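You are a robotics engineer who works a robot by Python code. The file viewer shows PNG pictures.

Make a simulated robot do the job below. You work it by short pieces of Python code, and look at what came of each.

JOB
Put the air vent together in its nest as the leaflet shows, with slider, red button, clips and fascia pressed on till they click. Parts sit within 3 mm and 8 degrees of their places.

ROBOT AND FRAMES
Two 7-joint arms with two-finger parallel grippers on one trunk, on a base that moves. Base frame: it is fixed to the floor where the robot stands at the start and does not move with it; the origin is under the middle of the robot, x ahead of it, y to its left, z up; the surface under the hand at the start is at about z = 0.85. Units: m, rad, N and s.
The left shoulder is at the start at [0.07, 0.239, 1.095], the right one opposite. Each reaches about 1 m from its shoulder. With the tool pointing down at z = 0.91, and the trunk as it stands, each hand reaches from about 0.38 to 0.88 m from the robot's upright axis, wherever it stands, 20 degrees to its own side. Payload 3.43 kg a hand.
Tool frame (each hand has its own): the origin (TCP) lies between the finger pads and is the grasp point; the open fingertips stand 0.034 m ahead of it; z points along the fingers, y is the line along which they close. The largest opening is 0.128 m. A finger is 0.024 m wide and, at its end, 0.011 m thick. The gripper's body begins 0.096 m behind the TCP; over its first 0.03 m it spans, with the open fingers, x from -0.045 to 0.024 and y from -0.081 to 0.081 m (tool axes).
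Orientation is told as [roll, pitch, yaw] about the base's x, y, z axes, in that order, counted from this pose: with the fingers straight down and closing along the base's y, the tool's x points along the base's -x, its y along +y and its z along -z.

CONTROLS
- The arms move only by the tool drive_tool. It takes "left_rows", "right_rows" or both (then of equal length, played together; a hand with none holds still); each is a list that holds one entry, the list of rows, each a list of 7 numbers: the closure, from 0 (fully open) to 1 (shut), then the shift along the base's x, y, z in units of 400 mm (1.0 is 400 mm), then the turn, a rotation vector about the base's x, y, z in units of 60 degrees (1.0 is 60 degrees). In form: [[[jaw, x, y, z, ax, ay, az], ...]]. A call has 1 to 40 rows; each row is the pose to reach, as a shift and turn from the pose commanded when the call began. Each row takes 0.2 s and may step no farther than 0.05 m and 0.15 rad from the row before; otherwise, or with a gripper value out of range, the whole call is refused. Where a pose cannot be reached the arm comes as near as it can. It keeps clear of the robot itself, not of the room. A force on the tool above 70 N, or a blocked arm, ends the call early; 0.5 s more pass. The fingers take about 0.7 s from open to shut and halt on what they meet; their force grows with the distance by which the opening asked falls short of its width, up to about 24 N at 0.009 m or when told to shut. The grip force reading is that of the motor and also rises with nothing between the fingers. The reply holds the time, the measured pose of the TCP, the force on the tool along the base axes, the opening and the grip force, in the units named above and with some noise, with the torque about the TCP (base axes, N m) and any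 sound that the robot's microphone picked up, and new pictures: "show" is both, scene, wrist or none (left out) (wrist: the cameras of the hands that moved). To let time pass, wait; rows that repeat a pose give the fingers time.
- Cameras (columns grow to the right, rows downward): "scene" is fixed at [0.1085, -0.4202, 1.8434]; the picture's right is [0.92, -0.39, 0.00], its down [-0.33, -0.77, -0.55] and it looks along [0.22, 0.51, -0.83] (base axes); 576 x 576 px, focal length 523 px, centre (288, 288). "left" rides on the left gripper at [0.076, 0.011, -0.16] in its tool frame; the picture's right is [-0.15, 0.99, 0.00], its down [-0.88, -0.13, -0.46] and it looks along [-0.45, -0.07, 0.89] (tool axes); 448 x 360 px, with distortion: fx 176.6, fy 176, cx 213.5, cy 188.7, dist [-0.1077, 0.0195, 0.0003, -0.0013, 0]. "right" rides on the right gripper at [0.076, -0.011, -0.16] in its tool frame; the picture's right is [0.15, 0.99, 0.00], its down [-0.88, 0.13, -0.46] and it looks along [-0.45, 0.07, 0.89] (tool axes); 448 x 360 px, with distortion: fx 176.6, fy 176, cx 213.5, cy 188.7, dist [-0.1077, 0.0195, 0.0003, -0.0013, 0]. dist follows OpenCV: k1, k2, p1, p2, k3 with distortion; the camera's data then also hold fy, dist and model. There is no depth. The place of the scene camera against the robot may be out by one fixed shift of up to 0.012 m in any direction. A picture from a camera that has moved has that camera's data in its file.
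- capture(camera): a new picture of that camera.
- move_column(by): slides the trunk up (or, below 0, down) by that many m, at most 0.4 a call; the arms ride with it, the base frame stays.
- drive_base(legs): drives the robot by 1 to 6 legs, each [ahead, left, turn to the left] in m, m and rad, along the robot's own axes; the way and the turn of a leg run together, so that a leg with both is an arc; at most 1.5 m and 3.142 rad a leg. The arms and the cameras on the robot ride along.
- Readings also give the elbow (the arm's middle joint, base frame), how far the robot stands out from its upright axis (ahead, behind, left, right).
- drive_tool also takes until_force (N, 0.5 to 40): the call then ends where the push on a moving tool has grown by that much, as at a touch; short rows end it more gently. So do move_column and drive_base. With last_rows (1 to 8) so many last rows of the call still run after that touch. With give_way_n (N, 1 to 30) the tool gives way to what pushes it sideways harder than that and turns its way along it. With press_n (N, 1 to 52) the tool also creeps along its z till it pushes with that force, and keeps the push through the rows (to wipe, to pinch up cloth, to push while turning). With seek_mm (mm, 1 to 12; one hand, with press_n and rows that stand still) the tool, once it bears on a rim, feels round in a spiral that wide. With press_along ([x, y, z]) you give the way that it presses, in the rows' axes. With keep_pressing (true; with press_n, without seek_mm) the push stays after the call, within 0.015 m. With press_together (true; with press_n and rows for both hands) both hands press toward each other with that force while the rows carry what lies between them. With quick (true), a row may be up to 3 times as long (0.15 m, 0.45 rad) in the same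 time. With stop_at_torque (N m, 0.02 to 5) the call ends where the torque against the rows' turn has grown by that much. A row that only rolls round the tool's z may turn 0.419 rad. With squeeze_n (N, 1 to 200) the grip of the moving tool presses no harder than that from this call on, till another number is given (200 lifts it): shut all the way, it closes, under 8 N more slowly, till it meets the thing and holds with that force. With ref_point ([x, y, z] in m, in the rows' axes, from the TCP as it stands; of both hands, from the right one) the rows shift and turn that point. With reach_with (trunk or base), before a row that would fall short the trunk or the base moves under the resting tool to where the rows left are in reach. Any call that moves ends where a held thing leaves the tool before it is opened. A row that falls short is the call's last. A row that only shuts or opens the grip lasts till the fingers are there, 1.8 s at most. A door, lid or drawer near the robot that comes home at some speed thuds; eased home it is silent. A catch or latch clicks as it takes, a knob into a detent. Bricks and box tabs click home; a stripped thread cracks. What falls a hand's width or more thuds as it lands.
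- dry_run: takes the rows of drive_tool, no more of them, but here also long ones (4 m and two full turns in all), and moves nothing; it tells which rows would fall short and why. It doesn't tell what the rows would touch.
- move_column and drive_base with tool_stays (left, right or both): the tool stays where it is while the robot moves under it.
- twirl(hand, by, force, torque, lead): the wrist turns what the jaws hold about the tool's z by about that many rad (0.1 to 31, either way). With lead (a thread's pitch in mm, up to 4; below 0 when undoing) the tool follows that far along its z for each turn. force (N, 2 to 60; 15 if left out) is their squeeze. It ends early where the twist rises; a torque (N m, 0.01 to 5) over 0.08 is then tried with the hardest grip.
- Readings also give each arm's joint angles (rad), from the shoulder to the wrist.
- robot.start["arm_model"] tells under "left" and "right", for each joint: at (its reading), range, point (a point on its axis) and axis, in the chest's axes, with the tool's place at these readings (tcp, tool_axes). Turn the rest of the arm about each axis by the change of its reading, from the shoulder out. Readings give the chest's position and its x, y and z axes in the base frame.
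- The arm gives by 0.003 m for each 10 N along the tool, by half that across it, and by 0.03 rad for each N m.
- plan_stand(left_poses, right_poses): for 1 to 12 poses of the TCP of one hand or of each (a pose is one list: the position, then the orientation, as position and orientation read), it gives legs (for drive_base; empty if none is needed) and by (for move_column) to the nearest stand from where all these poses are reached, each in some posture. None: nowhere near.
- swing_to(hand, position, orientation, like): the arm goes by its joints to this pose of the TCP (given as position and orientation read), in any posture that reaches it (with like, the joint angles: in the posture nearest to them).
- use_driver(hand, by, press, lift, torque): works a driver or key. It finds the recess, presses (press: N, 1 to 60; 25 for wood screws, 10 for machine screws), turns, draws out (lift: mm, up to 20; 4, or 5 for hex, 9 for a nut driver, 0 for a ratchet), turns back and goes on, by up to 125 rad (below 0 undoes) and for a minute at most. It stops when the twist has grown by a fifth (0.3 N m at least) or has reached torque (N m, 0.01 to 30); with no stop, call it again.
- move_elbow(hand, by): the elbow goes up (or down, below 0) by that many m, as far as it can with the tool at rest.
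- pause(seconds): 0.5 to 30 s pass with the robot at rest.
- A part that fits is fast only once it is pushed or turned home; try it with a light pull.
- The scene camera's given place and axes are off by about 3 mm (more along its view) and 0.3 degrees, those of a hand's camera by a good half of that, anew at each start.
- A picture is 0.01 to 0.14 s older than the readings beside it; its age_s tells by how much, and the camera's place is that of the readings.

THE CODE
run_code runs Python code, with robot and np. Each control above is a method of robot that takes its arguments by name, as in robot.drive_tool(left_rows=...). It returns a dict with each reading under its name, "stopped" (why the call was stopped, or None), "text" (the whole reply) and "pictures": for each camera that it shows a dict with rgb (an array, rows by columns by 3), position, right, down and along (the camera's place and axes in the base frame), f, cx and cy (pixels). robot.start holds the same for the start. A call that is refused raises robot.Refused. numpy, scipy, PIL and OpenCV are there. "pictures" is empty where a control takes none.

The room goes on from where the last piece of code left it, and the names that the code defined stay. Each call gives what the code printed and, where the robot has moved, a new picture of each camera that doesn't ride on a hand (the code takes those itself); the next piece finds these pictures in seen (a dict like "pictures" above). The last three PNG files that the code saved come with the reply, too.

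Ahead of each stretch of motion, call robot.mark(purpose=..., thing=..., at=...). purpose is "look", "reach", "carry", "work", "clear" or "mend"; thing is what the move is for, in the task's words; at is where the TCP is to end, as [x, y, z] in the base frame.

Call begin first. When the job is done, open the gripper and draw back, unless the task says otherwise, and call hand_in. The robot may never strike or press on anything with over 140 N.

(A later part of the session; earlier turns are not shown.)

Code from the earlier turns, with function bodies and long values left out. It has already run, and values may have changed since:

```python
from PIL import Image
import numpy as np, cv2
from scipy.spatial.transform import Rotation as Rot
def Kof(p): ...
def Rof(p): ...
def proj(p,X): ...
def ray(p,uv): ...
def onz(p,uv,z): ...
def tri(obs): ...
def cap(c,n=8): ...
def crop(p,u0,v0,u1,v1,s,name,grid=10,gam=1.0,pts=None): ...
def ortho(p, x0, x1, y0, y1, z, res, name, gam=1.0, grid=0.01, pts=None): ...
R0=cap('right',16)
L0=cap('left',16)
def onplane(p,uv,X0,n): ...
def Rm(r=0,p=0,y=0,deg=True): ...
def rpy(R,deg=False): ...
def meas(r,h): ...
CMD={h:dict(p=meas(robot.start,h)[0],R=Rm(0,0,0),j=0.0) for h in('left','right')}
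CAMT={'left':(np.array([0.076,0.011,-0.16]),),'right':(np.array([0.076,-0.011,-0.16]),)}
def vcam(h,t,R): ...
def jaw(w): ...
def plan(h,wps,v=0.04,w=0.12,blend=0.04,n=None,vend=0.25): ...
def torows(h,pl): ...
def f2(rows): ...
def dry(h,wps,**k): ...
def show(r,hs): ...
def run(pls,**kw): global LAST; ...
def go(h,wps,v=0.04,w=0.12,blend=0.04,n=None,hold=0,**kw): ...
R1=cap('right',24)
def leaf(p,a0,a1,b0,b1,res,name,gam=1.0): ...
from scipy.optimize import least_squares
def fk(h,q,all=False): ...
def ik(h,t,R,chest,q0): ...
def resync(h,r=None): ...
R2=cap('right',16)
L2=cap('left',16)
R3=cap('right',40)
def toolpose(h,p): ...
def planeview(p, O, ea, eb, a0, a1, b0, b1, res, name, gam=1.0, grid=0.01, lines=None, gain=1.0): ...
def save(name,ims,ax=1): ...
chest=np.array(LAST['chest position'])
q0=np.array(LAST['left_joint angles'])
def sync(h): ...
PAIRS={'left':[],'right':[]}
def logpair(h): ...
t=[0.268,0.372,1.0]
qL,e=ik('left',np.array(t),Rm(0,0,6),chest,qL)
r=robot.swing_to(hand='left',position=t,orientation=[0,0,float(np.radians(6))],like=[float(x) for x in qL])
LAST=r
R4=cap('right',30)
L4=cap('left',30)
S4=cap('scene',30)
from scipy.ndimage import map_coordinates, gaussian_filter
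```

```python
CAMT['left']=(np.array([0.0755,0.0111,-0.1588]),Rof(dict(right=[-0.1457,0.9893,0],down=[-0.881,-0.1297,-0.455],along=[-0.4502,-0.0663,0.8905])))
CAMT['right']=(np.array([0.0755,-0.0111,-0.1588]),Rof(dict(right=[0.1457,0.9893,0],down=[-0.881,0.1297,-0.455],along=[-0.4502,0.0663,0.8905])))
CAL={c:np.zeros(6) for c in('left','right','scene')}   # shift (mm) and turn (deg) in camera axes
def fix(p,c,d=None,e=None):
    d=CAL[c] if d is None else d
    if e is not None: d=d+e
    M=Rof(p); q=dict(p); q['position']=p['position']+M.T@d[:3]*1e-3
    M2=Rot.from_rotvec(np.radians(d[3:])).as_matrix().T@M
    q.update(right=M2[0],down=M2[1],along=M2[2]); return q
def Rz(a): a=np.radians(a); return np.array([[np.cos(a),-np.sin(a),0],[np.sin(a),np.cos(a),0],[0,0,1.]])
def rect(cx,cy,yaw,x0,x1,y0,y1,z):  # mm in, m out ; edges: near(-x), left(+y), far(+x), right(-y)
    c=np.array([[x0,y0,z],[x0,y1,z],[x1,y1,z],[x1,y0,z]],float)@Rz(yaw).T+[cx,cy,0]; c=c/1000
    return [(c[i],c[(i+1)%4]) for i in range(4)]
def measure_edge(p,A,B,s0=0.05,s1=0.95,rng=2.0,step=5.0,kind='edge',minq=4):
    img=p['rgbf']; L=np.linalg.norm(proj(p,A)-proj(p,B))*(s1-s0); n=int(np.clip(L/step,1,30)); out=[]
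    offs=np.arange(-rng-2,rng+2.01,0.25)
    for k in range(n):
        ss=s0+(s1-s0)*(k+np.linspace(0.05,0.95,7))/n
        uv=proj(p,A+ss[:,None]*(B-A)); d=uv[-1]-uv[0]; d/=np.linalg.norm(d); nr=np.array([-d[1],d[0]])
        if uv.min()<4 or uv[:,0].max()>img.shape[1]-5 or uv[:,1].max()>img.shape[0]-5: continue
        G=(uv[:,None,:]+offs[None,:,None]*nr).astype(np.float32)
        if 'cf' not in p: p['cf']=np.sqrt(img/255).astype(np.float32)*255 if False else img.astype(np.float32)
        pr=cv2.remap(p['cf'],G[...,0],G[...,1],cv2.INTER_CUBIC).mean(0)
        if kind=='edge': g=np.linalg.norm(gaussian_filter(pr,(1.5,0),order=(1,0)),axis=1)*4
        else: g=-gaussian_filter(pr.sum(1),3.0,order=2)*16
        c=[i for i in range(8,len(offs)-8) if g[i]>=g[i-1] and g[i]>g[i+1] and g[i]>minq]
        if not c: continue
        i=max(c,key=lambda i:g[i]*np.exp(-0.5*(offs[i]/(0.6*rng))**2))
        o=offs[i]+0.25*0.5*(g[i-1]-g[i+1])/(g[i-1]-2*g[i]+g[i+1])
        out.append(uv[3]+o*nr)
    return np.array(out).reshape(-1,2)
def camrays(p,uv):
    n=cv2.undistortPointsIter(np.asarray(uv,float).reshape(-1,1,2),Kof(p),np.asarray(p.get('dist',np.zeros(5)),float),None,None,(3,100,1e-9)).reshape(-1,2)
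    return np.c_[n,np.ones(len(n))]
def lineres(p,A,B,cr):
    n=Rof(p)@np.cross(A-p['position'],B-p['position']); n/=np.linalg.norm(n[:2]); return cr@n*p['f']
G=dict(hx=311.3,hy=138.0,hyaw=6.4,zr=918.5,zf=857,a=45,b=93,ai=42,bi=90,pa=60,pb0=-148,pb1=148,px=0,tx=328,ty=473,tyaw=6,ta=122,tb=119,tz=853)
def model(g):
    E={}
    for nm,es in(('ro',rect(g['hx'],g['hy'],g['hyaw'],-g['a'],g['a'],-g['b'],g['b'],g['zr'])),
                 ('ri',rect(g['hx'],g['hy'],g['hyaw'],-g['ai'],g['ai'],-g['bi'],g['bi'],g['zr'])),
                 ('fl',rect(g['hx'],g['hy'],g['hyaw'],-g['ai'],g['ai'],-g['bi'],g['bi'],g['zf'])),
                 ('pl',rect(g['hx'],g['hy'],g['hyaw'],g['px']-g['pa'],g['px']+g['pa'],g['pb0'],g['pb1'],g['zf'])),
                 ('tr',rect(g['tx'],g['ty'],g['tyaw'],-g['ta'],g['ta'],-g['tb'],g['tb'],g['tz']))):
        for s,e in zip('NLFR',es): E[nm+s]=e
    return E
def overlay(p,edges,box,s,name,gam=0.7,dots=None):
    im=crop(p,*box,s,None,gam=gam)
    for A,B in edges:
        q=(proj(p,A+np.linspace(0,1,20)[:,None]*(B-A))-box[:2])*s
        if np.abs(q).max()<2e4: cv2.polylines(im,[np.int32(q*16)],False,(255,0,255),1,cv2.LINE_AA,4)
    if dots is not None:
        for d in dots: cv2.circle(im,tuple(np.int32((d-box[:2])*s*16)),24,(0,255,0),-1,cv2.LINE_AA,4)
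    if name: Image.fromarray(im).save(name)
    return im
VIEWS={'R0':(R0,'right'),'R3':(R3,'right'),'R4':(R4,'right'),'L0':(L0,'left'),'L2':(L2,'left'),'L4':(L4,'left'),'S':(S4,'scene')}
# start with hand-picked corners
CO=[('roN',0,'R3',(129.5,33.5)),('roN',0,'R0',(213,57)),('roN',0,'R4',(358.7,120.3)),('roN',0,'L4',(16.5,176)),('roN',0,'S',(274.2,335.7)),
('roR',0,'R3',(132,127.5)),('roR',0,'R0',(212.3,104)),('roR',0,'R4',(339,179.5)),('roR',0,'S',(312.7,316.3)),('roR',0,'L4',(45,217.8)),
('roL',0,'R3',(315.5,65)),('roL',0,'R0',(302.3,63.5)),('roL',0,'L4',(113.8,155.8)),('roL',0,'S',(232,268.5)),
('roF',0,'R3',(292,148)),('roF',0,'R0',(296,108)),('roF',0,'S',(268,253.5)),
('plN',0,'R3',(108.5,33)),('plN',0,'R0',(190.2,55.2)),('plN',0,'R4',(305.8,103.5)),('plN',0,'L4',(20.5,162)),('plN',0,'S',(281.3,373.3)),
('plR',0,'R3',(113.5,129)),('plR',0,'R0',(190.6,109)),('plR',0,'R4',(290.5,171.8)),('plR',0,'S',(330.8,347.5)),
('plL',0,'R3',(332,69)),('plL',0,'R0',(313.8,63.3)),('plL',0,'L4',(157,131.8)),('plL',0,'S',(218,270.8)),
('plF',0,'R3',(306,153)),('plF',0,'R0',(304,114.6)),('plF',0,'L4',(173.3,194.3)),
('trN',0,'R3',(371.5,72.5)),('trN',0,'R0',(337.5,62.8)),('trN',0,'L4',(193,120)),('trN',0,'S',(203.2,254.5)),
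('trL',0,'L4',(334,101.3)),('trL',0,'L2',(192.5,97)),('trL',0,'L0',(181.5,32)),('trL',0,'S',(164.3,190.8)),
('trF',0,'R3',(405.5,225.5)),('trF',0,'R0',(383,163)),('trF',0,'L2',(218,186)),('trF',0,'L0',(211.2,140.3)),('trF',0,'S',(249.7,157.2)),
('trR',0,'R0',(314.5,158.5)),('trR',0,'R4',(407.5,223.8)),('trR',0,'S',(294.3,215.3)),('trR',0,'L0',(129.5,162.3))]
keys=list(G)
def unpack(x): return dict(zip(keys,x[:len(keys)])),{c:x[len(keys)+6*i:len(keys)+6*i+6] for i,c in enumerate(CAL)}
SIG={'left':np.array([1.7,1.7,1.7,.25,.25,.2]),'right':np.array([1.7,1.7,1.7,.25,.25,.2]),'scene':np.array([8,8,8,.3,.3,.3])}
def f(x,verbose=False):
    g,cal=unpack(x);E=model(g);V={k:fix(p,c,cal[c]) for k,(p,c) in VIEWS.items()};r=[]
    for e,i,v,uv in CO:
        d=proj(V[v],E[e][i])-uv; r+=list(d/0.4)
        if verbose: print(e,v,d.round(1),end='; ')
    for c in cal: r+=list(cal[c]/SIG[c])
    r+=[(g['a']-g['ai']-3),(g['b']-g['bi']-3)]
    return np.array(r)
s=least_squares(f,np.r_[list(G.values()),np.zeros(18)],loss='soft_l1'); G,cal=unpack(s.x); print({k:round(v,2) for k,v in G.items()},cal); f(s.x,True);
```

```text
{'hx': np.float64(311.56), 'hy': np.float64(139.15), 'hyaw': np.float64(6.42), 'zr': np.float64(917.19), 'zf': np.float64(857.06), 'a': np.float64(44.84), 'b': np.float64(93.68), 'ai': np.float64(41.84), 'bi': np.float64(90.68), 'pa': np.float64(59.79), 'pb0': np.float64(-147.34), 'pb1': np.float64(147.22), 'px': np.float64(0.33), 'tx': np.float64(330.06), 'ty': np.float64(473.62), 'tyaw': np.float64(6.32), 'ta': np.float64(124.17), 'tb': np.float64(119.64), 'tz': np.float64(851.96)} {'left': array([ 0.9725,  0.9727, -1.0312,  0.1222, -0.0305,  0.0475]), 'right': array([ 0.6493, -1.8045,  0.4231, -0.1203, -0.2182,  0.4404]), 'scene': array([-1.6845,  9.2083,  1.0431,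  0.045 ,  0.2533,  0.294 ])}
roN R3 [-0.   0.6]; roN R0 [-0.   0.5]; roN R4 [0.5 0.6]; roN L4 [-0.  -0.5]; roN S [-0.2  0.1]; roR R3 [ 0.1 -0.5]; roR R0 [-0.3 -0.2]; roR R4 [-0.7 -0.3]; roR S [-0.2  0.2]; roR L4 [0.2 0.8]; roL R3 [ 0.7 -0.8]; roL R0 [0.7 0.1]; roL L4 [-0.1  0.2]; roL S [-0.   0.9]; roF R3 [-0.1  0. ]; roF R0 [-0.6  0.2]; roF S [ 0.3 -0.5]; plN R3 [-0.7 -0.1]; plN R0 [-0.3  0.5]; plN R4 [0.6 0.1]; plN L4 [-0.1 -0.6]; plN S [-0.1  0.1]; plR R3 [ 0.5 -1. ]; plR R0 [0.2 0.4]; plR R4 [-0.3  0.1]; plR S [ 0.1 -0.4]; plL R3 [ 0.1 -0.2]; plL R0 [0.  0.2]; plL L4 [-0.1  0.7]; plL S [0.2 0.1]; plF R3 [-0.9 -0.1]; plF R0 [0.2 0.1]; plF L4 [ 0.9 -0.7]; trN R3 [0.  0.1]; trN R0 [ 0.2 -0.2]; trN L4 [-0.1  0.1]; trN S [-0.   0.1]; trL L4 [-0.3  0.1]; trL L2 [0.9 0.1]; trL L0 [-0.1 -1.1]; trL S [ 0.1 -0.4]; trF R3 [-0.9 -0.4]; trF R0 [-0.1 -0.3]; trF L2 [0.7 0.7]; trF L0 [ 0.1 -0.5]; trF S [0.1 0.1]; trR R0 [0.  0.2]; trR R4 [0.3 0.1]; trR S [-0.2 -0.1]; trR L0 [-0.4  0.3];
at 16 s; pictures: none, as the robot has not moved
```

```python
CAL.update(cal)
VIS={'R3':{'roN':(0.03,0.97),'roF':(0.03,0.97),'riN':(.03,.97),'riF':(.03,.97),'riL':(.03,.97),'riR':(.03,.97),'flL':(.05,.95),'flR':(.05,.95),'roL':(.02,.22),'roR':(.02,.22),'plL':[(.03,.25),(.75,.97)],'plR':[(.03,.25),(.75,.97)],'plN':[(.01,.06),(.94,.99)],'trR':(.02,.95),'trN':(.02,.15),'trF':(.03,.9)},
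'R0':{'plN':[(.02,.13),(.85,.98)],'plF':[(.02,.13),(.85,.98)],'plL':(.05,.95),'plR':(.05,.95),'flL':(.05,.95),'riL':(.05,.95),'trR':(.03,.97),'trF':(.03,.97),'trL':(.6,.97),'trN':(.01,.1),'riN':(.05,.95)},
'R4':{'plN':(.02,.2),'plF':(.9,.99),'riF':(.05,.95),'flL':(.05,.9),'riN':(.03,.7),'roF':(.1,.9),'trF':(.75,.97),'roR':(.02,.2)},
'L4':{'plN':[(.01,.1),(.88,.99)],'plF':(.01,.07),'trN':(.03,.97),'trR':(.1,.97),'flR':(.05,.85),'riR':(.05,.95),'riN':(.05,.95),'roF':(.4,.97),'trL':(.3,.55)},
'L2':{'trN':(.03,.97),'trL':(.03,.97),'trR':(.55,.97),'trF':(.03,.7),'plL':(.05,.95),'flR':(.05,.85),'plN':(.88,.99),'plF':(.01,.12)},
'L0':{'trN':(.03,.97),'trL':(.03,.97),'trR':(.03,.97),'trF':(.03,.97),'plL':(.05,.95),'plN':(.88,.99),'plF':(.01,.12)},
'S':{'plF':(.88,.99),'flL':(.1,.95),'riF':(.05,.95),'riL':(.05,.95),'roN':(.05,.95),'riN':(.05,.95),'roF':(.05,.95),'trF':(.03,.97),'trL':(.03,.1),'plL':(.03,.25),'roR':[(.02,.22),(.78,.98)]}}
def collect():
    E=model(G);O=[]
    for v,d in VIS.items():
        p=fix(*VIEWS[v])
        for e,rs in d.items():
            for s0,s1 in(rs if isinstance(rs,list) else[rs]):
                uv=measure_edge(p,*E[e],s0,s1,rng=1.5)
                if len(uv): O.append((v,e,uv))
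    return O
def fixk(p,k):
    q=dict(p); q['f']=p['f']*(1+k[0]/100); q['fy']=p.get('fy',p['f'])*(1+k[0]/100); q['cx']=p['cx']+k[1]; q['cy']=p['cy']+k[2]
    if 'dist' in p: q['dist']=p['dist']+np.array([k[3]/100,0,0,0,0])
    return q
def fitall(O,sk=1e-3,sv=1e-3,verbose=True):
    nk=len(keys);vs=list(VIEWS)
    def f(x,vb=False):
        g,cal=unpack(x);E=model(g);K={c:x[nk+18+4*i:nk+22+4*i] for i,c in enumerate(CAL)};ev=x[nk+30:].reshape(-1,6)
        V={k:fixk(fix(p,c,cal[c],ev[i]),K[c]) for i,(k,(p,c)) in enumerate(VIEWS.items())};r=[]
        for v,e,uv in O:
            d=lineres(V[v],*E[e],camrays(V[v],uv)); r+=list(d/0.3/max(1,len(d)/5)**.5)
            if vb: print(v,e,len(d),'%.2f %.2f %.2f'%(d[0],d.mean(),d[-1]),end=' | ')
        for c in cal: r+=list(cal[c]/SIG[c])+list(K[c]/sk/np.array([.5,1,1,.5]))
        r+=list((ev/np.array([.5,.5,.5,.1,.1,.1])/sv).ravel())
        return np.array(r)
    s=least_squares(f,np.r_[list(G.values()),np.concatenate(list(CAL.values())),np.zeros(12+6*len(vs))],loss='soft_l1',max_nfev=25)
    g,cal=unpack(s.x); print('cost',s.cost,{k:round(float(v),2) for k,v in g.items()},cal,s.x[nk+18:nk+30]); 
    if sv>.01: print(s.x[nk+30:].reshape(-1,6))
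    if verbose: f(s.x,True); print()
    return g,cal
for it in range(2):
    O=collect(); G,cal=fitall(O,verbose=it==1); CAL.update(cal)
O=collect(); fitall(O,sk=1,verbose=False); fitall(O,sv=1,verbose=False)
E=model(G)
overlay(fix(R3,'right'),E.values(),np.array([100,20,345,165]),5.5,'a.png',dots=np.concatenate([o[2] for o in O if o[0]=='R3']))
overlay(fix(L4,'left'),E.values(),np.array([10,90,345,235]),4.3,'b.png',dots=np.concatenate([o[2] for o in O if o[0]=='L4']));
```

```text
cost 214.04409717331183 {'hx': 313.61, 'hy': 141.56, 'hyaw': 6.49, 'zr': 916.47, 'zf': 856.72, 'a': 45.44, 'b': 94.08, 'ai': 42.16, 'bi': 90.25, 'pa': 59.63, 'pb0': -146.47, 'pb1': 146.73, 'px': -0.04, 'tx': 331.13, 'ty': 477.89, 'tyaw': 6.63, 'ta': 126.13, 'tb': 120.52, 'tz': 850.44} {'left': array([ 4.9384,  1.6182, -1.7279,  0.1212,  0.1279, -0.1098]), 'right': array([ 1.9356, -0.6622,  2.3885, -0.2125, -0.0944,  0.3676]), 'scene': array([ 1.8197,  4.9154, -2.9276, -0.0813,  0.1384,  0.3041])} [ 0. -0. -0. -0.  0. -0. -0. -0. -0. -0. -0. -0.]
cost 187.10136290357713 {'hx': 313.18, 'hy': 141.49, 'hyaw': 6.5, 'zr': 916.83, 'zf': 857.13, 'a': 45.58, 'b': 94.07, 'ai': 42.19, 'bi': 90.27, 'pa': 59.65, 'pb0': -146.35, 'pb1': 146.69, 'px': -0.11, 'tx': 330.55, 'ty': 477.72, 'tyaw': 6.65, 'ta': 126.12, 'tb': 120.44, 'tz': 850.9} {'left': array([ 5.0708,  1.0612, -1.9544,  0.0852,  0.0789, -0.1251]), 'right': array([ 2.0648, -0.9301,  1.7512, -0.2325, -0.0953,  0.3325]), 'scene': array([ 1.394 ,  5.2321, -3.4199, -0.0645,  0.1365,  0.2701])} [ 0. -0. -0. -0.  0. -0. -0. -0. -0. -0. -0.  0.]
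R3 roN 30 0.69 -0.13 -0.31 | R3 roF 30 -0.39 -0.17 0.17 | R3 riN 30 0.07 -0.12 -0.19 | R3 riF 29 0.30 -0.05 0.01 | R3 riL 15 0.26 0.12 -0.06 | R3 riR 16 0.03 0.00 0.15 | R3 flL 11 0.05 -0.03 -0.09 | R3 flR 12 0.03 -0.04 0.07 | R3 roL 3 0.13 -0.17 -0.53 | R3 roR 3 -0.19 0.15 0.29 | R3 plL 3 0.24 0.30 0.34 | R3 plL 3 0.08 0.11 0.11 | R3 plR 4 -0.23 -0.22 0.01 | R3 plR 4 1.04 0.40 0.14 | R3 plN 2 0.76 0.69 0.63 | R3 plN 2 -0.05 -0.03 -0.01 | R3 trR 28 0.36 0.09 -0.06 | R3 trN 4 0.30 0.25 0.38 | R3 trF 16 -0.13 0.06 0.18 | R0 plN 2 -0.01 -0.10 -0.18 | R0 plN 3 -0.57 -0.21 0.34 | R0 plF 2 -0.25 -0.24 -0.23 | R0 plF 2 0.84 0.58 0.32 | R0 plL 9 0.24 -0.04 0.26 | R0 plR 9 -0.30 -0.04 -0.02 | R0 flL 6 0.01 0.08 -0.04 | R0 riL 7 -0.06 0.13 0.17 | R0 trR 18 0.35 0.24 0.38 | R0 trF 12 -0.47 -0.07 -0.02 | R0 trL 7 0.34 0.16 0.14 | R0 trN 1 0.49 0.49 0.49 | R0 riN 15 -0.14 -0.13 -0.09 | R4 plN 5 -0.36 -0.24 0.81 | R4 plF 2 0.06 0.09 0.12 | R4 riF 15 -0.26 -0.07 -0.05 | R4 flL 8 -0.21 -0.14 -0.18 | R4 riN 14 -0.02 0.08 0.19 | R4 roF 14 0.04 0.02 0.04 | R4 trF 3 0.06 0.13 0.16 | R4 roR 2 0.11 0.20 0.29 | L4 plN 2 0.31 0.13 -0.04 | L4 plN 3 -0.00 0.02 -0.06 | L4 plF 1 -0.20 -0.20 -0.20 | L4 trN 26 -0.66 -0.17 -0.04 | L4 trR 20 -0.16 -0.14 0.09 | L4 flR 6 -0.06 -0.11 -0.23 | L4 riR 8 0.12 0.06 -0.18 | L4 riN 17 0.65 0.62 0.67 | L4 roF 10 1.28 1.24 1.11 | L4 trL 6 0.43 -0.39 -1.02 | L2 trN 17 -0.43 -0.22 -0.33 | L2 trL 17 0.25 0.03 -0.02 | L2 trR 7 -1.05 -0.16 0.03 | L2 trF 10 -0.03 0.13 0.16 | L2 plL 7 -0.11 0.06 -0.15 | L2 flR 4 -0.83 -0.82 -0.84 | L2 plN 1 -0.16 -0.16 -0.16 | L2 plF 1 0.23 0.23 0.23 | L0 trN 19 -0.07 -0.07 0.37 | L0 trL 21 0.09 -0.09 -0.23 | L0 trR 19 -0.80 -0.28 1.03 | L0 trF 16 -0.57 -0.23 -0.40 | L0 plL 9 -0.52 -0.49 -0.54 | L0 plN 2 0.00 0.25 0.49 | L0 plF 1 -0.29 -0.29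 -0.29 | S plF 2 -0.02 -0.04 -0.07 | S flL 6 -0.20 -0.09 -0.02 | S riF 13 -0.16 -0.23 -0.28 | S riL 6 0.00 -0.21 -1.19 | S roN 14 -0.21 -0.11 -0.11 | S riN 13 0.29 0.20 0.14 | S roF 13 -0.65 0.88 1.29 | S trF 13 -0.17 0.01 0.05 | S trL 1 1.13 1.13 1.13 | S plL 2 -0.04 -0.04 -0.04 | S roR 1 -0.38 -0.38 -0.38 | S roR 1 -0.45 -0.45 -0.45 | 
cost 165.34823110738932 {'hx': 315.16, 'hy': 139.31, 'hyaw': 6.45, 'zr': 915.48, 'zf': 855.68, 'a': 45.77, 'b': 94.15, 'ai': 42.3, 'bi': 90.35, 'pa': 59.84, 'pb0': -146.79, 'pb1': 146.76, 'px': -0.1, 'tx': 332.64, 'ty': 475.52, 'tyaw': 6.57, 'ta': 126.24, 'tb': 120.4, 'tz': 849.43} {'left': array([ 2.7694,  1.48  , -2.2495,  0.2705, -0.1075, -0.0883]), 'right': array([-0.4095, -0.5346,  3.5596, -0.1145, -0.3926,  0.2803]), 'scene': array([-0.2922,  5.6221, -0.9017, -0.1076,  0.3107,  0.21  ])} [ 0.8407 -0.6862 -0.9921 -0.0009  0.2053 -0.9772 -0.6494 -0.2975 -0.1187 -0.3275 -0.1842  0.    ]
cost 157.33151514538935 {'hx': 313.24, 'hy': 138.97, 'hyaw': 6.63, 'zr': 916.78, 'zf': 856.98, 'a': 45.76, 'b': 94.38, 'ai': 42.29, 'bi': 90.5, 'pa': 59.77, 'pb0': -146.61, 'pb1': 147.06, 'px': -0.3, 'tx': 329.65, 'ty': 475.13, 'tyaw': 6.63, 'ta': 125.81, 'tb': 120.26, 'tz': 851.45} {'left': array([ 2.2202,  0.15  , -1.5911,  0.0322,  0.0767, -0.1621]), 'right': array([-0.8883, -0.0667,  1.8314, -0.0837,  0.032 ,  0.1753]), 'scene': array([ 2.0695,  5.8714, -3.9755, -0.1097,  0.1248,  0.1295])} [ 0. -0. -0.  0. -0.  0. -0. -0. -0. -0. -0.  0.]
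[[ 0.3444  0.1673  0.2247 -0.028   0.0081 -0.0237]
 [ 0.0113 -0.0558 -0.2219  0.1744  0.0059  0.1414]
 [-0.5278 -0.1116  0.1081 -0.1052 -0.0089 -0.0265]
 [ 0.0628 -0.0617  0.0501  0.0791 -0.0173 -0.0663]
 [-0.5386  0.1391  0.2393 -0.0091  0.0894  0.0326]
 [ 0.78   -0.0603 -0.5378 -0.0545 -0.0409 -0.0072]
 [ 0.0078  0.0185 -0.0139 -0.0115  0.0129  0.0133]]
at 16 s; pictures: a.png, b.png
```

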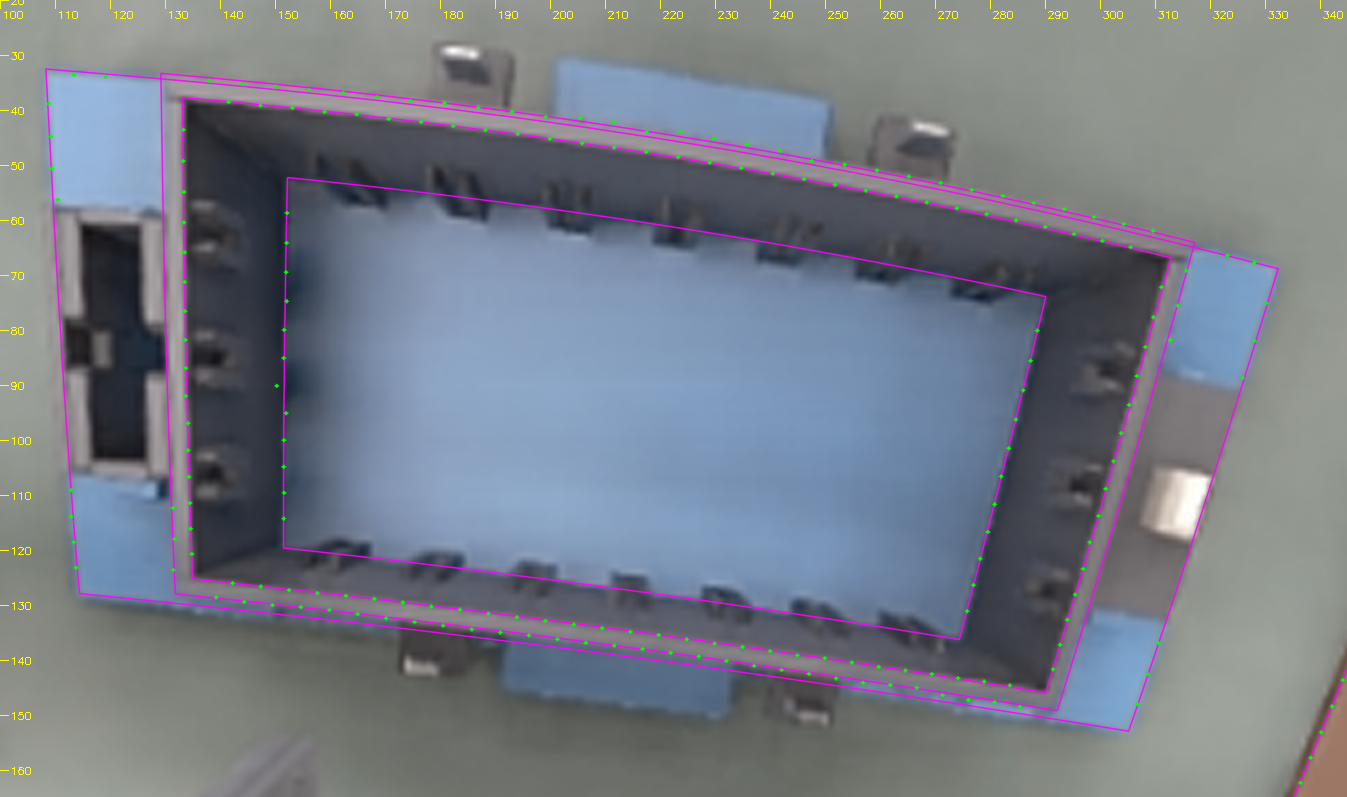

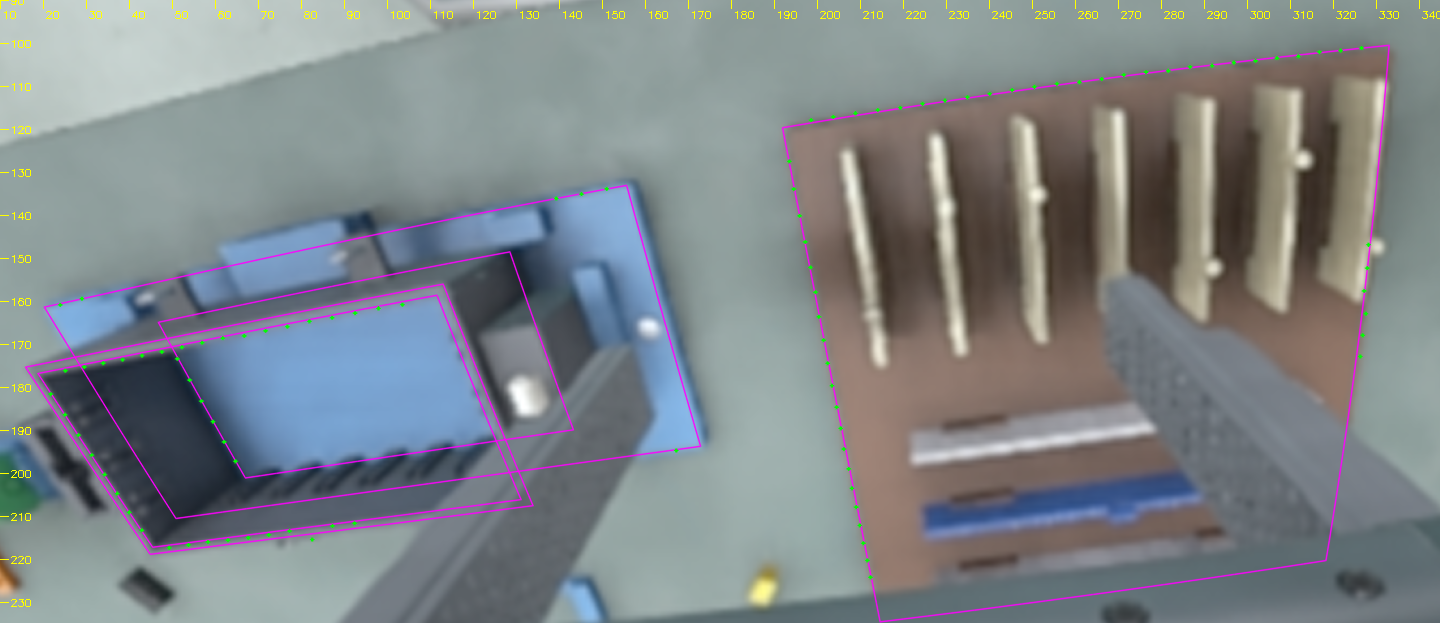

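```python
for h in PAIRS:
    for t,R,c,A in PAIRS[h]:
        tt,RR=toolpose(h,dict(position=c,right=A[0],down=A[1],along=A[2])); print(h,t,rpy(R,True),'cam->',tt,rpy(RR,True))
GF=dict(dw=0.,t1=10.,t2=16.,hw=12.,tip=34.)
def fingers(g,w,t,R):
    E={}
    for s,n in((-1,'m'),(1,'p')):
        y=s*(w*500+g['dw']); 
        for k,(A,B) in dict(far=([-g['hw'],y,g['tip']],[-g['hw'],y,-30]),tip=([-g['hw'],y,g['tip']],[g['hw'],y,g['tip']]),
                 o1=([g['hw'],y+s*g['t1'],g['tip']],[g['hw'],y+s*g['t1'],-8]),o2=([g['hw'],y+s*g['t2'],-14],[g['hw'],y+s*g['t2'],-70])).items():
            E[k+n]=(t+R@np.array(A)/1000,t+R@np.array(B)/1000)
    return E
FV={'fR1':(R1,'right',0.128),'fR2':(R2,'right',0.128),'fR3':(R3,'right',0.128),'fR4':(R4,'right',0.0698),'fL0':(L0,'left',0.128),'fL2':(L2,'left',0.128),'fL4':(L4,'left',0.128)}
def collectF(cal):
    O=[]
    for v,(p,h,w) in FV.items():
        E=fingers(GF,w,*toolpose(h,p))
        for e in E:
            uv=measure_edge(fix(p,h,cal[h]),*E[e],0.12,0.9,rng=2.0,minq=7)
            if len(uv): O.append((v,e,uv))
    return O
cal0={'left':np.zeros(6),'right':np.zeros(6)}
OF=collectF(cal0)
for v,e,uv in OF:
    p,h,w=FV[v]; d=lineres(p,*fingers(GF,w,*toolpose(h,p))[e],camrays(p,uv)); print(v,e,d.round(2))
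ims=[]
for v in('fR2','fL0','fL4'):
    p,h,w=FV[v]; ims.append(overlay(p,fingers(GF,w,*toolpose(h,p)).values(),np.array([80,145,350,250]),5,None,dots=np.concatenate([o[2] for o in OF if o[0]==v])))
save('a.png',ims,0)
```

```text
left [0.4235 0.614  1.156 ] [-0.0573  0.     -0.0573] cam-> [0.4241 0.6134 1.1567] [ 0.0196 -0.0424  0.0573]
left [0.2854 0.6139 1.157 ] [-0.1146  0.0573 -0.0573] cam-> [0.2865 0.6138 1.1565] [-0.175   0.1042 -0.0275]
left [0.2853 0.6143 1.1568] [-0.1146  0.0573  0.    ] cam-> [0.2859 0.6132 1.1554] [-0.1688  0.0766 -0.0349]
left [0.2679 0.3719 1.0008] [0.1719 0.     6.1306] cam-> [0.2683 0.3721 1.0017] [ 0.1472 -0.0134  6.0516]
right [0.437  0.0636 1.1782] [-0.1719  0.0573  0.1146] cam-> [0.437  0.0639 1.1784] [-0.0093  0.02    0.007 ]
right [0.3946 0.1524 0.9631] [0.1146 0.0573 5.9015] cam-> [0.3949 0.1529 0.9637] [ 0.1557 -0.0331  6.015 ]
right [ 0.3711 -0.1498  1.0026] [-0.0573 -0.0573  1.6043] cam-> [ 0.3712 -0.1502  1.0022] [ 0.1485 -0.1795  1.7231]
right [ 0.3712 -0.1501  1.0027] [-0.1719 -0.0573  1.6043] cam-> [ 0.3702 -0.1492  1.0015] [-0.0117 -0.0443  1.6304]
fR1 farm [1.52 1.47 1.47 1.46 1.6 ]
fR1 tipm [-1.29 -1.27 -1.51]
fR1 o1m [0.63 0.5  0.43]
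fR1 o2m [1.03 0.97 0.66 0.72 1.   0.8  0.31]
fR1 farp [-0.44 -0.42 -0.6  -0.42 -0.39]
fR1 tipp [0.12 0.18]
fR1 o1p [0.51 0.79 0.42]
fR1 o2p [-0.08  0.07  0.31  0.2   0.03  0.09  0.43]
fR2 farm [1.45 1.59 1.51 1.49 1.62]
fR2 tipm [-1.25 -1.29 -0.79]
fR2 o1m [0.68 0.49 0.41]
fR2 o2m [1.04 1.14 0.5  0.55 0.93 0.87 0.42]
fR2 farp [-0.54 -0.53  0.42 -0.54 -0.46]
fR2 tipp [0.2  0.18]
fR2 o1p [0.42 0.88 0.41]
fR2 o2p [-0.13  0.01  0.29  0.12 -0.1  -0.    0.42]
fR3 farm [1.39 1.43 1.48 1.37 1.44]
fR3 tipm [-1.21 -1.29]
fR3 o1m [0.89]
fR3 o2m [1.05 1.03 0.64 0.76 1.12 0.89 0.42]
fR3 farp [-0.4  -0.36 -0.4  -0.44 -0.34]
fR3 tipp [-0.05  0.05]
fR3 o1p [0.23 0.63 0.34]
fR3 o2p [-0.3  -0.24  0.23 -0.79 -0.12 -0.29  0.35]
fR4 farm [0.99 1.18 1.05 1.1 ]
fR4 tipm [-0.99 -0.69 -0.85]
fR4 o1m [1.22 1.04]
fR4 o2m [1.21 0.89 0.64 1.07 1.2  0.39]
fR4 farp [-0.19 -0.16 -0.13 -0.1  -0.25]
fR4 tipp [-0.28 -0.18]
fR4 o1p [0.09 0.26]
fR4 o2p [-0.2  -0.08  0.33  0.01 -0.34 -0.2   0.36]
fL0 farm [1.56 1.54 1.58 1.56 1.53]
fL0 tipm [-0.98 -0.9 ]
fL0 o1m [ 0.17 -0.47  0.03]
fL0 o2m [ 0.37  0.09 -0.07  0.25  0.24 -0.08 -0.25]
fL0 farp [0.64 0.87 0.86 0.86 0.95]
fL0 tipp [-1.27 -1.4  -1.58]
fL0 o1p [1.54 1.96]
fL0 o2p [1.34 1.74 2.08 1.59 1.   2.3 ]
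fL2 farm [1.12 1.79 1.52 1.56 1.55]
fL2 tipm [-0.88 -0.86]
fL2 o1m [ 0.76  0.43 -1.92]
fL2 o2m [ 0.46  0.22  0.02  0.35  0.32 -0.49 -0.15]
fL2 farp [0.68 0.83 0.89 0.88 0.74]
fL2 tipp [-1.02  2.04]
fL2 o1p [1.48 1.76]
fL2 o2p [1.5  1.54 2.13 1.76 1.75 2.29]
fL4 farm [1.55 1.52 1.52 1.55 1.49]
fL4 tipm [-0.71 -0.71]
fL4 o1m [0.64 0.31 0.06]
fL4 o2m [ 0.97  1.03  0.67  0.98 -0.4   0.16 -0.08]
fL4 farp [0.57 0.99 0.89 0.57 1.08]
fL4 tipp [-1.29 -2.06 -0.54]
fL4 o1p [1.42 0.12]
fL4 o2p [1.51 2.   1.33 0.74 1.86 2.07]
at 16 s; pictures: a.png
```

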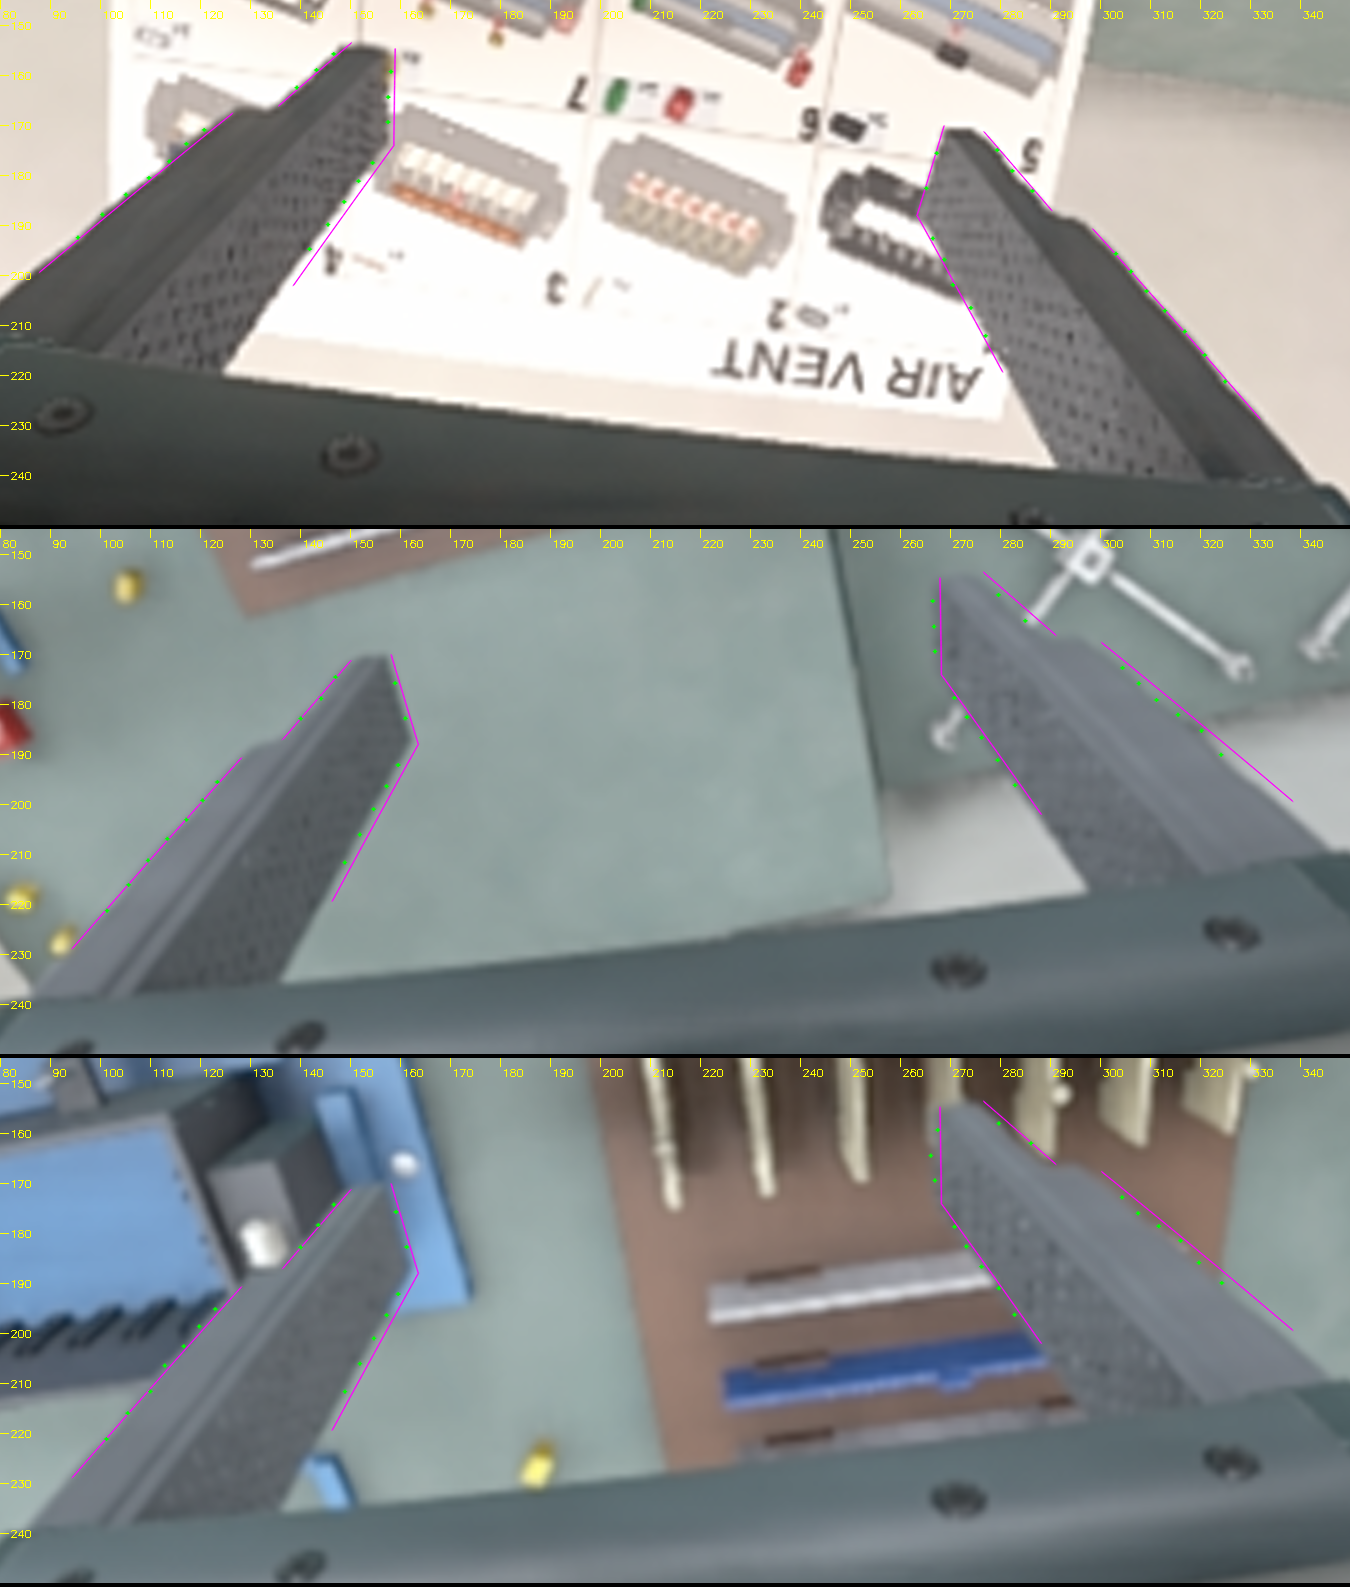

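```python
GF=dict(dw=0.,t1=10.,t2=16.,hw=11.5,tip=34.)
fk_=list(GF)
def fitall2(O,OF,verbose=False):
    nk=len(keys);vs=list(VIEWS);nf=len(fk_)
    OC=[(v,e,camrays(VIEWS[v][0],uv)) for v,e,uv in O]; FC=[(v,e,camrays(FV[v][0],uv)) for v,e,uv in OF]
    TP={v:toolpose(h,p) for v,(p,h,w) in FV.items()}
    def f(x,vb=False):
        g,cal=unpack(x);E=model(g);gf=dict(zip(fk_,x[nk+18:nk+18+nf]));ev=x[nk+18+nf:].reshape(-1,6)
        V={k:fix(p,c,cal[c],ev[i]) for i,(k,(p,c)) in enumerate(VIEWS.items())};r=[]
        for v,e,cr in OC:
            d=lineres(V[v],*E[e],cr); r+=list(d/0.3/max(1,len(d)/5)**.5)
        FE={v:(fix(p,h,cal[h]),fingers(gf,w,*TP[v])) for v,(p,h,w) in FV.items()}
        for v,e,cr in FC:
            d=lineres(FE[v][0],*FE[v][1][e],cr); r+=list(d/(0.25 if e[0] in 'ft' else 0.6))
            if vb: print(v,e,'%.2f'%np.median(d),end=' | ')
        for c in cal: r+=list(cal[c]/SIG[c])
        r+=list((ev/np.array([.5,.5,.5,.1,.1,.1])).ravel())
        r+=[gf['dw']/.3,(gf['t1']-10.5)/1,(gf['t2']-16)/1,(gf['hw']-11.7)/.5,(gf['tip']-34)/.5]
        return np.array(r)
    s=least_squares(f,np.r_[list(G.values()),np.concatenate(list(CAL.values())),list(GF.values()),np.zeros(6*len(vs))],loss='soft_l1',max_nfev=25)
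    g,cal=unpack(s.x); gf=dict(zip(fk_,s.x[nk+18:nk+18+nf])); ev=s.x[nk+18+nf:].reshape(-1,6)
    print('cost',s.cost,{k:round(float(v),2) for k,v in {**g,**gf}.items()},cal); print(ev)
    if verbose: f(s.x,True)
    return g,cal,gf,dict(zip(vs,ev))
VIS['L4'].pop('roF');VIS['S'].pop('roF')
OF=collectF({'left':np.array([1.5,0,0,0,0,0.]),'right':np.array([.7,0,0,0,0,0.])})
G,cal,GF,EV=fitall2(O:=collect(),OF); CAL.update(cal)
G,cal,GF,EV=fitall2(O:=collect(),OF:=collectF(CAL),True); CAL.update(cal)
V={k:fix(p,c,CAL[c],EV[k]) for k,(p,c) in VIEWS.items()}
def H(x,y,z): return (Rz(G['hyaw'])@np.array([x,y,z],float)+[G['hx'],G['hy'],0])/1000
def toH(X): return (np.asarray(X)*1000-[G['hx'],G['hy'],0])@Rz(G['hyaw'])
ex,ey,ez=Rz(G['hyaw']).T
# long walls seen on the plane of the ribs' front
ims=[planeview(V[v],H(x,0,G['zf']),-ey,ez,-0.095,0.095,-0.005,0.062,0.00014,None,gam=0.7,gain=2.2) for v,x in(('R3',-38.5),('R3',38.5),('S',38.5))]
save('a.png',ims,0)
ims=[planeview(V[v],H(0,y,G['zf']),ex,ez,-0.045,0.045,0.02,0.065,0.00013,None,gam=0.7,gain=2.2,grid=0.005) for v,y in(('R3',-86.5),('R3',86.5),('S',86.5),('R4',86.5),('L4',-86.5),('R0',86.5))]
save('b.png',[np.concatenate(ims[i:i+2],1) for i in(0,2,4)],0)
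```

```text
cost 152.2207332889396 {'hx': 313.0, 'hy': 140.02, 'hyaw': 6.65, 'zr': 916.61, 'zf': 856.97, 'a': 45.82, 'b': 94.29, 'ai': 42.29, 'bi': 90.38, 'pa': 59.66, 'pb0': -146.42, 'pb1': 146.77, 'px': -0.39, 'tx': 329.34, 'ty': 475.05, 'tyaw': 6.61, 'ta': 125.39, 'tb': 119.96, 'tz': 852.09, 'dw': 0.06, 't1': 10.12, 't2': 16.33, 'hw': 11.26, 'tip': 33.95} {'left': array([ 0.6737,  0.1769, -1.1199, -0.031 ,  0.1788, -0.0382]), 'right': array([ 0.318 , -0.5048,  2.2585, -0.0853,  0.0861,  0.1163]), 'scene': array([ 1.1139,  6.0606, -1.2822, -0.0754,  0.1319,  0.1361])}
[[ 0.3635  0.1539  0.3386 -0.028  -0.0373  0.0066]
 [-0.1298  0.1481 -0.3677  0.1572 -0.0374  0.1842]
 [-0.6018  0.0416  0.0992 -0.1418 -0.0266  0.0215]
 [-0.003  -0.1604  0.0758  0.1793 -0.0186 -0.0747]
 [-0.3908  0.0072  0.24    0.0393  0.0782  0.012 ]
 [ 1.514  -0.2214 -0.6104  0.0109 -0.0325 -0.005 ]
 [ 0.0043  0.0189 -0.005  -0.0081  0.0135  0.0139]]
cost 151.75571253884578 {'hx': 312.93, 'hy': 140.12, 'hyaw': 6.64, 'zr': 916.75, 'zf': 857.17, 'a': 45.9, 'b': 94.2, 'ai': 42.26, 'bi': 90.33, 'pa': 59.54, 'pb0': -146.29, 'pb1': 146.73, 'px': -0.31, 'tx': 329.25, 'ty': 475.02, 'tyaw': 6.59, 'ta': 125.22, 'tb': 120.05, 'tz': 852.68, 'dw': 0.06, 't1': 10.19, 't2': 16.43, 'hw': 11.2, 'tip': 33.94} {'left': array([ 0.7038,  0.0655, -1.1097, -0.0474,  0.1659, -0.0344]), 'right': array([ 0.2102, -0.5419,  2.204 , -0.087 ,  0.1189,  0.1162]), 'scene': array([-2.6728,  3.6922, -0.1643, -0.1747,  0.3038,  0.1023])}
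[[ 0.2402  0.1414  0.3668 -0.0286 -0.0153  0.0016]
 [-0.1021  0.0812 -0.4043  0.1187 -0.0188  0.1783]
 [-0.4868  0.1071  0.0198 -0.1129 -0.0507  0.0499]
 [ 0.0212 -0.1484  0.0313  0.1961 -0.0132 -0.0928]
 [-0.3946  0.0356  0.2085  0.0385  0.0832  0.0018]
 [ 1.4186 -0.2524 -0.2677 -0.     -0.0475 -0.0187]
 [-0.0099  0.0131 -0.0006 -0.017   0.0244  0.0108]]
fR1 farm 0.09 | fR1 tipm 0.01 | fR1 o1m -0.09 | fR1 o2m 0.02 | fR1 farp 0.05 | fR1 tipp 0.10 | fR1 o1p 0.19 | fR1 o2p -0.00 | fR2 farm 0.08 | fR2 tipm 0.13 | fR2 o1m -0.15 | fR2 o2m -0.03 | fR2 farp 0.01 | fR2 tipp 0.15 | fR2 o1p 0.12 | fR2 o2p -0.09 | fR3 farm 0.02 | fR3 tipm -0.05 | fR3 o1m 0.24 | fR3 o2m 0.09 | fR3 farp 0.11 | fR3 tipp -0.04 | fR3 o1p -0.05 | fR3 o2p -0.19 | fR4 farm -0.05 | fR4 tipm 0.12 | fR4 o1m 0.33 | fR4 o2m -0.27 | fR4 farp -0.04 | fR4 tipp -0.01 | fR4 o1p -0.24 | fR4 o2p -0.24 | fL0 farm 0.10 | fL0 tipm -0.08 | fL0 o1m -0.17 | fL0 o2m -0.28 | fL0 farp 0.00 | fL0 tipp -0.04 | fL0 o1p 0.16 | fL0 o2p -0.12 | fL2 farm 0.03 | fL2 tipm -0.00 | fL2 o1m 0.30 | fL2 o2m -0.16 | fL2 farp 0.04 | fL2 tipp 0.25 | fL2 o1p 0.01 | fL2 o2p -0.08 | fL4 farm 0.04 | fL4 tipm 0.15 | fL4 o1m -0.06 | fL4 o2m 0.32 | fL4 farp 0.00 | fL4 tipp -0.70 | fL4 o1p -0.86 | fL4 o2p -0.19 |
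at 16 s; pictures: a.png, b.png
```

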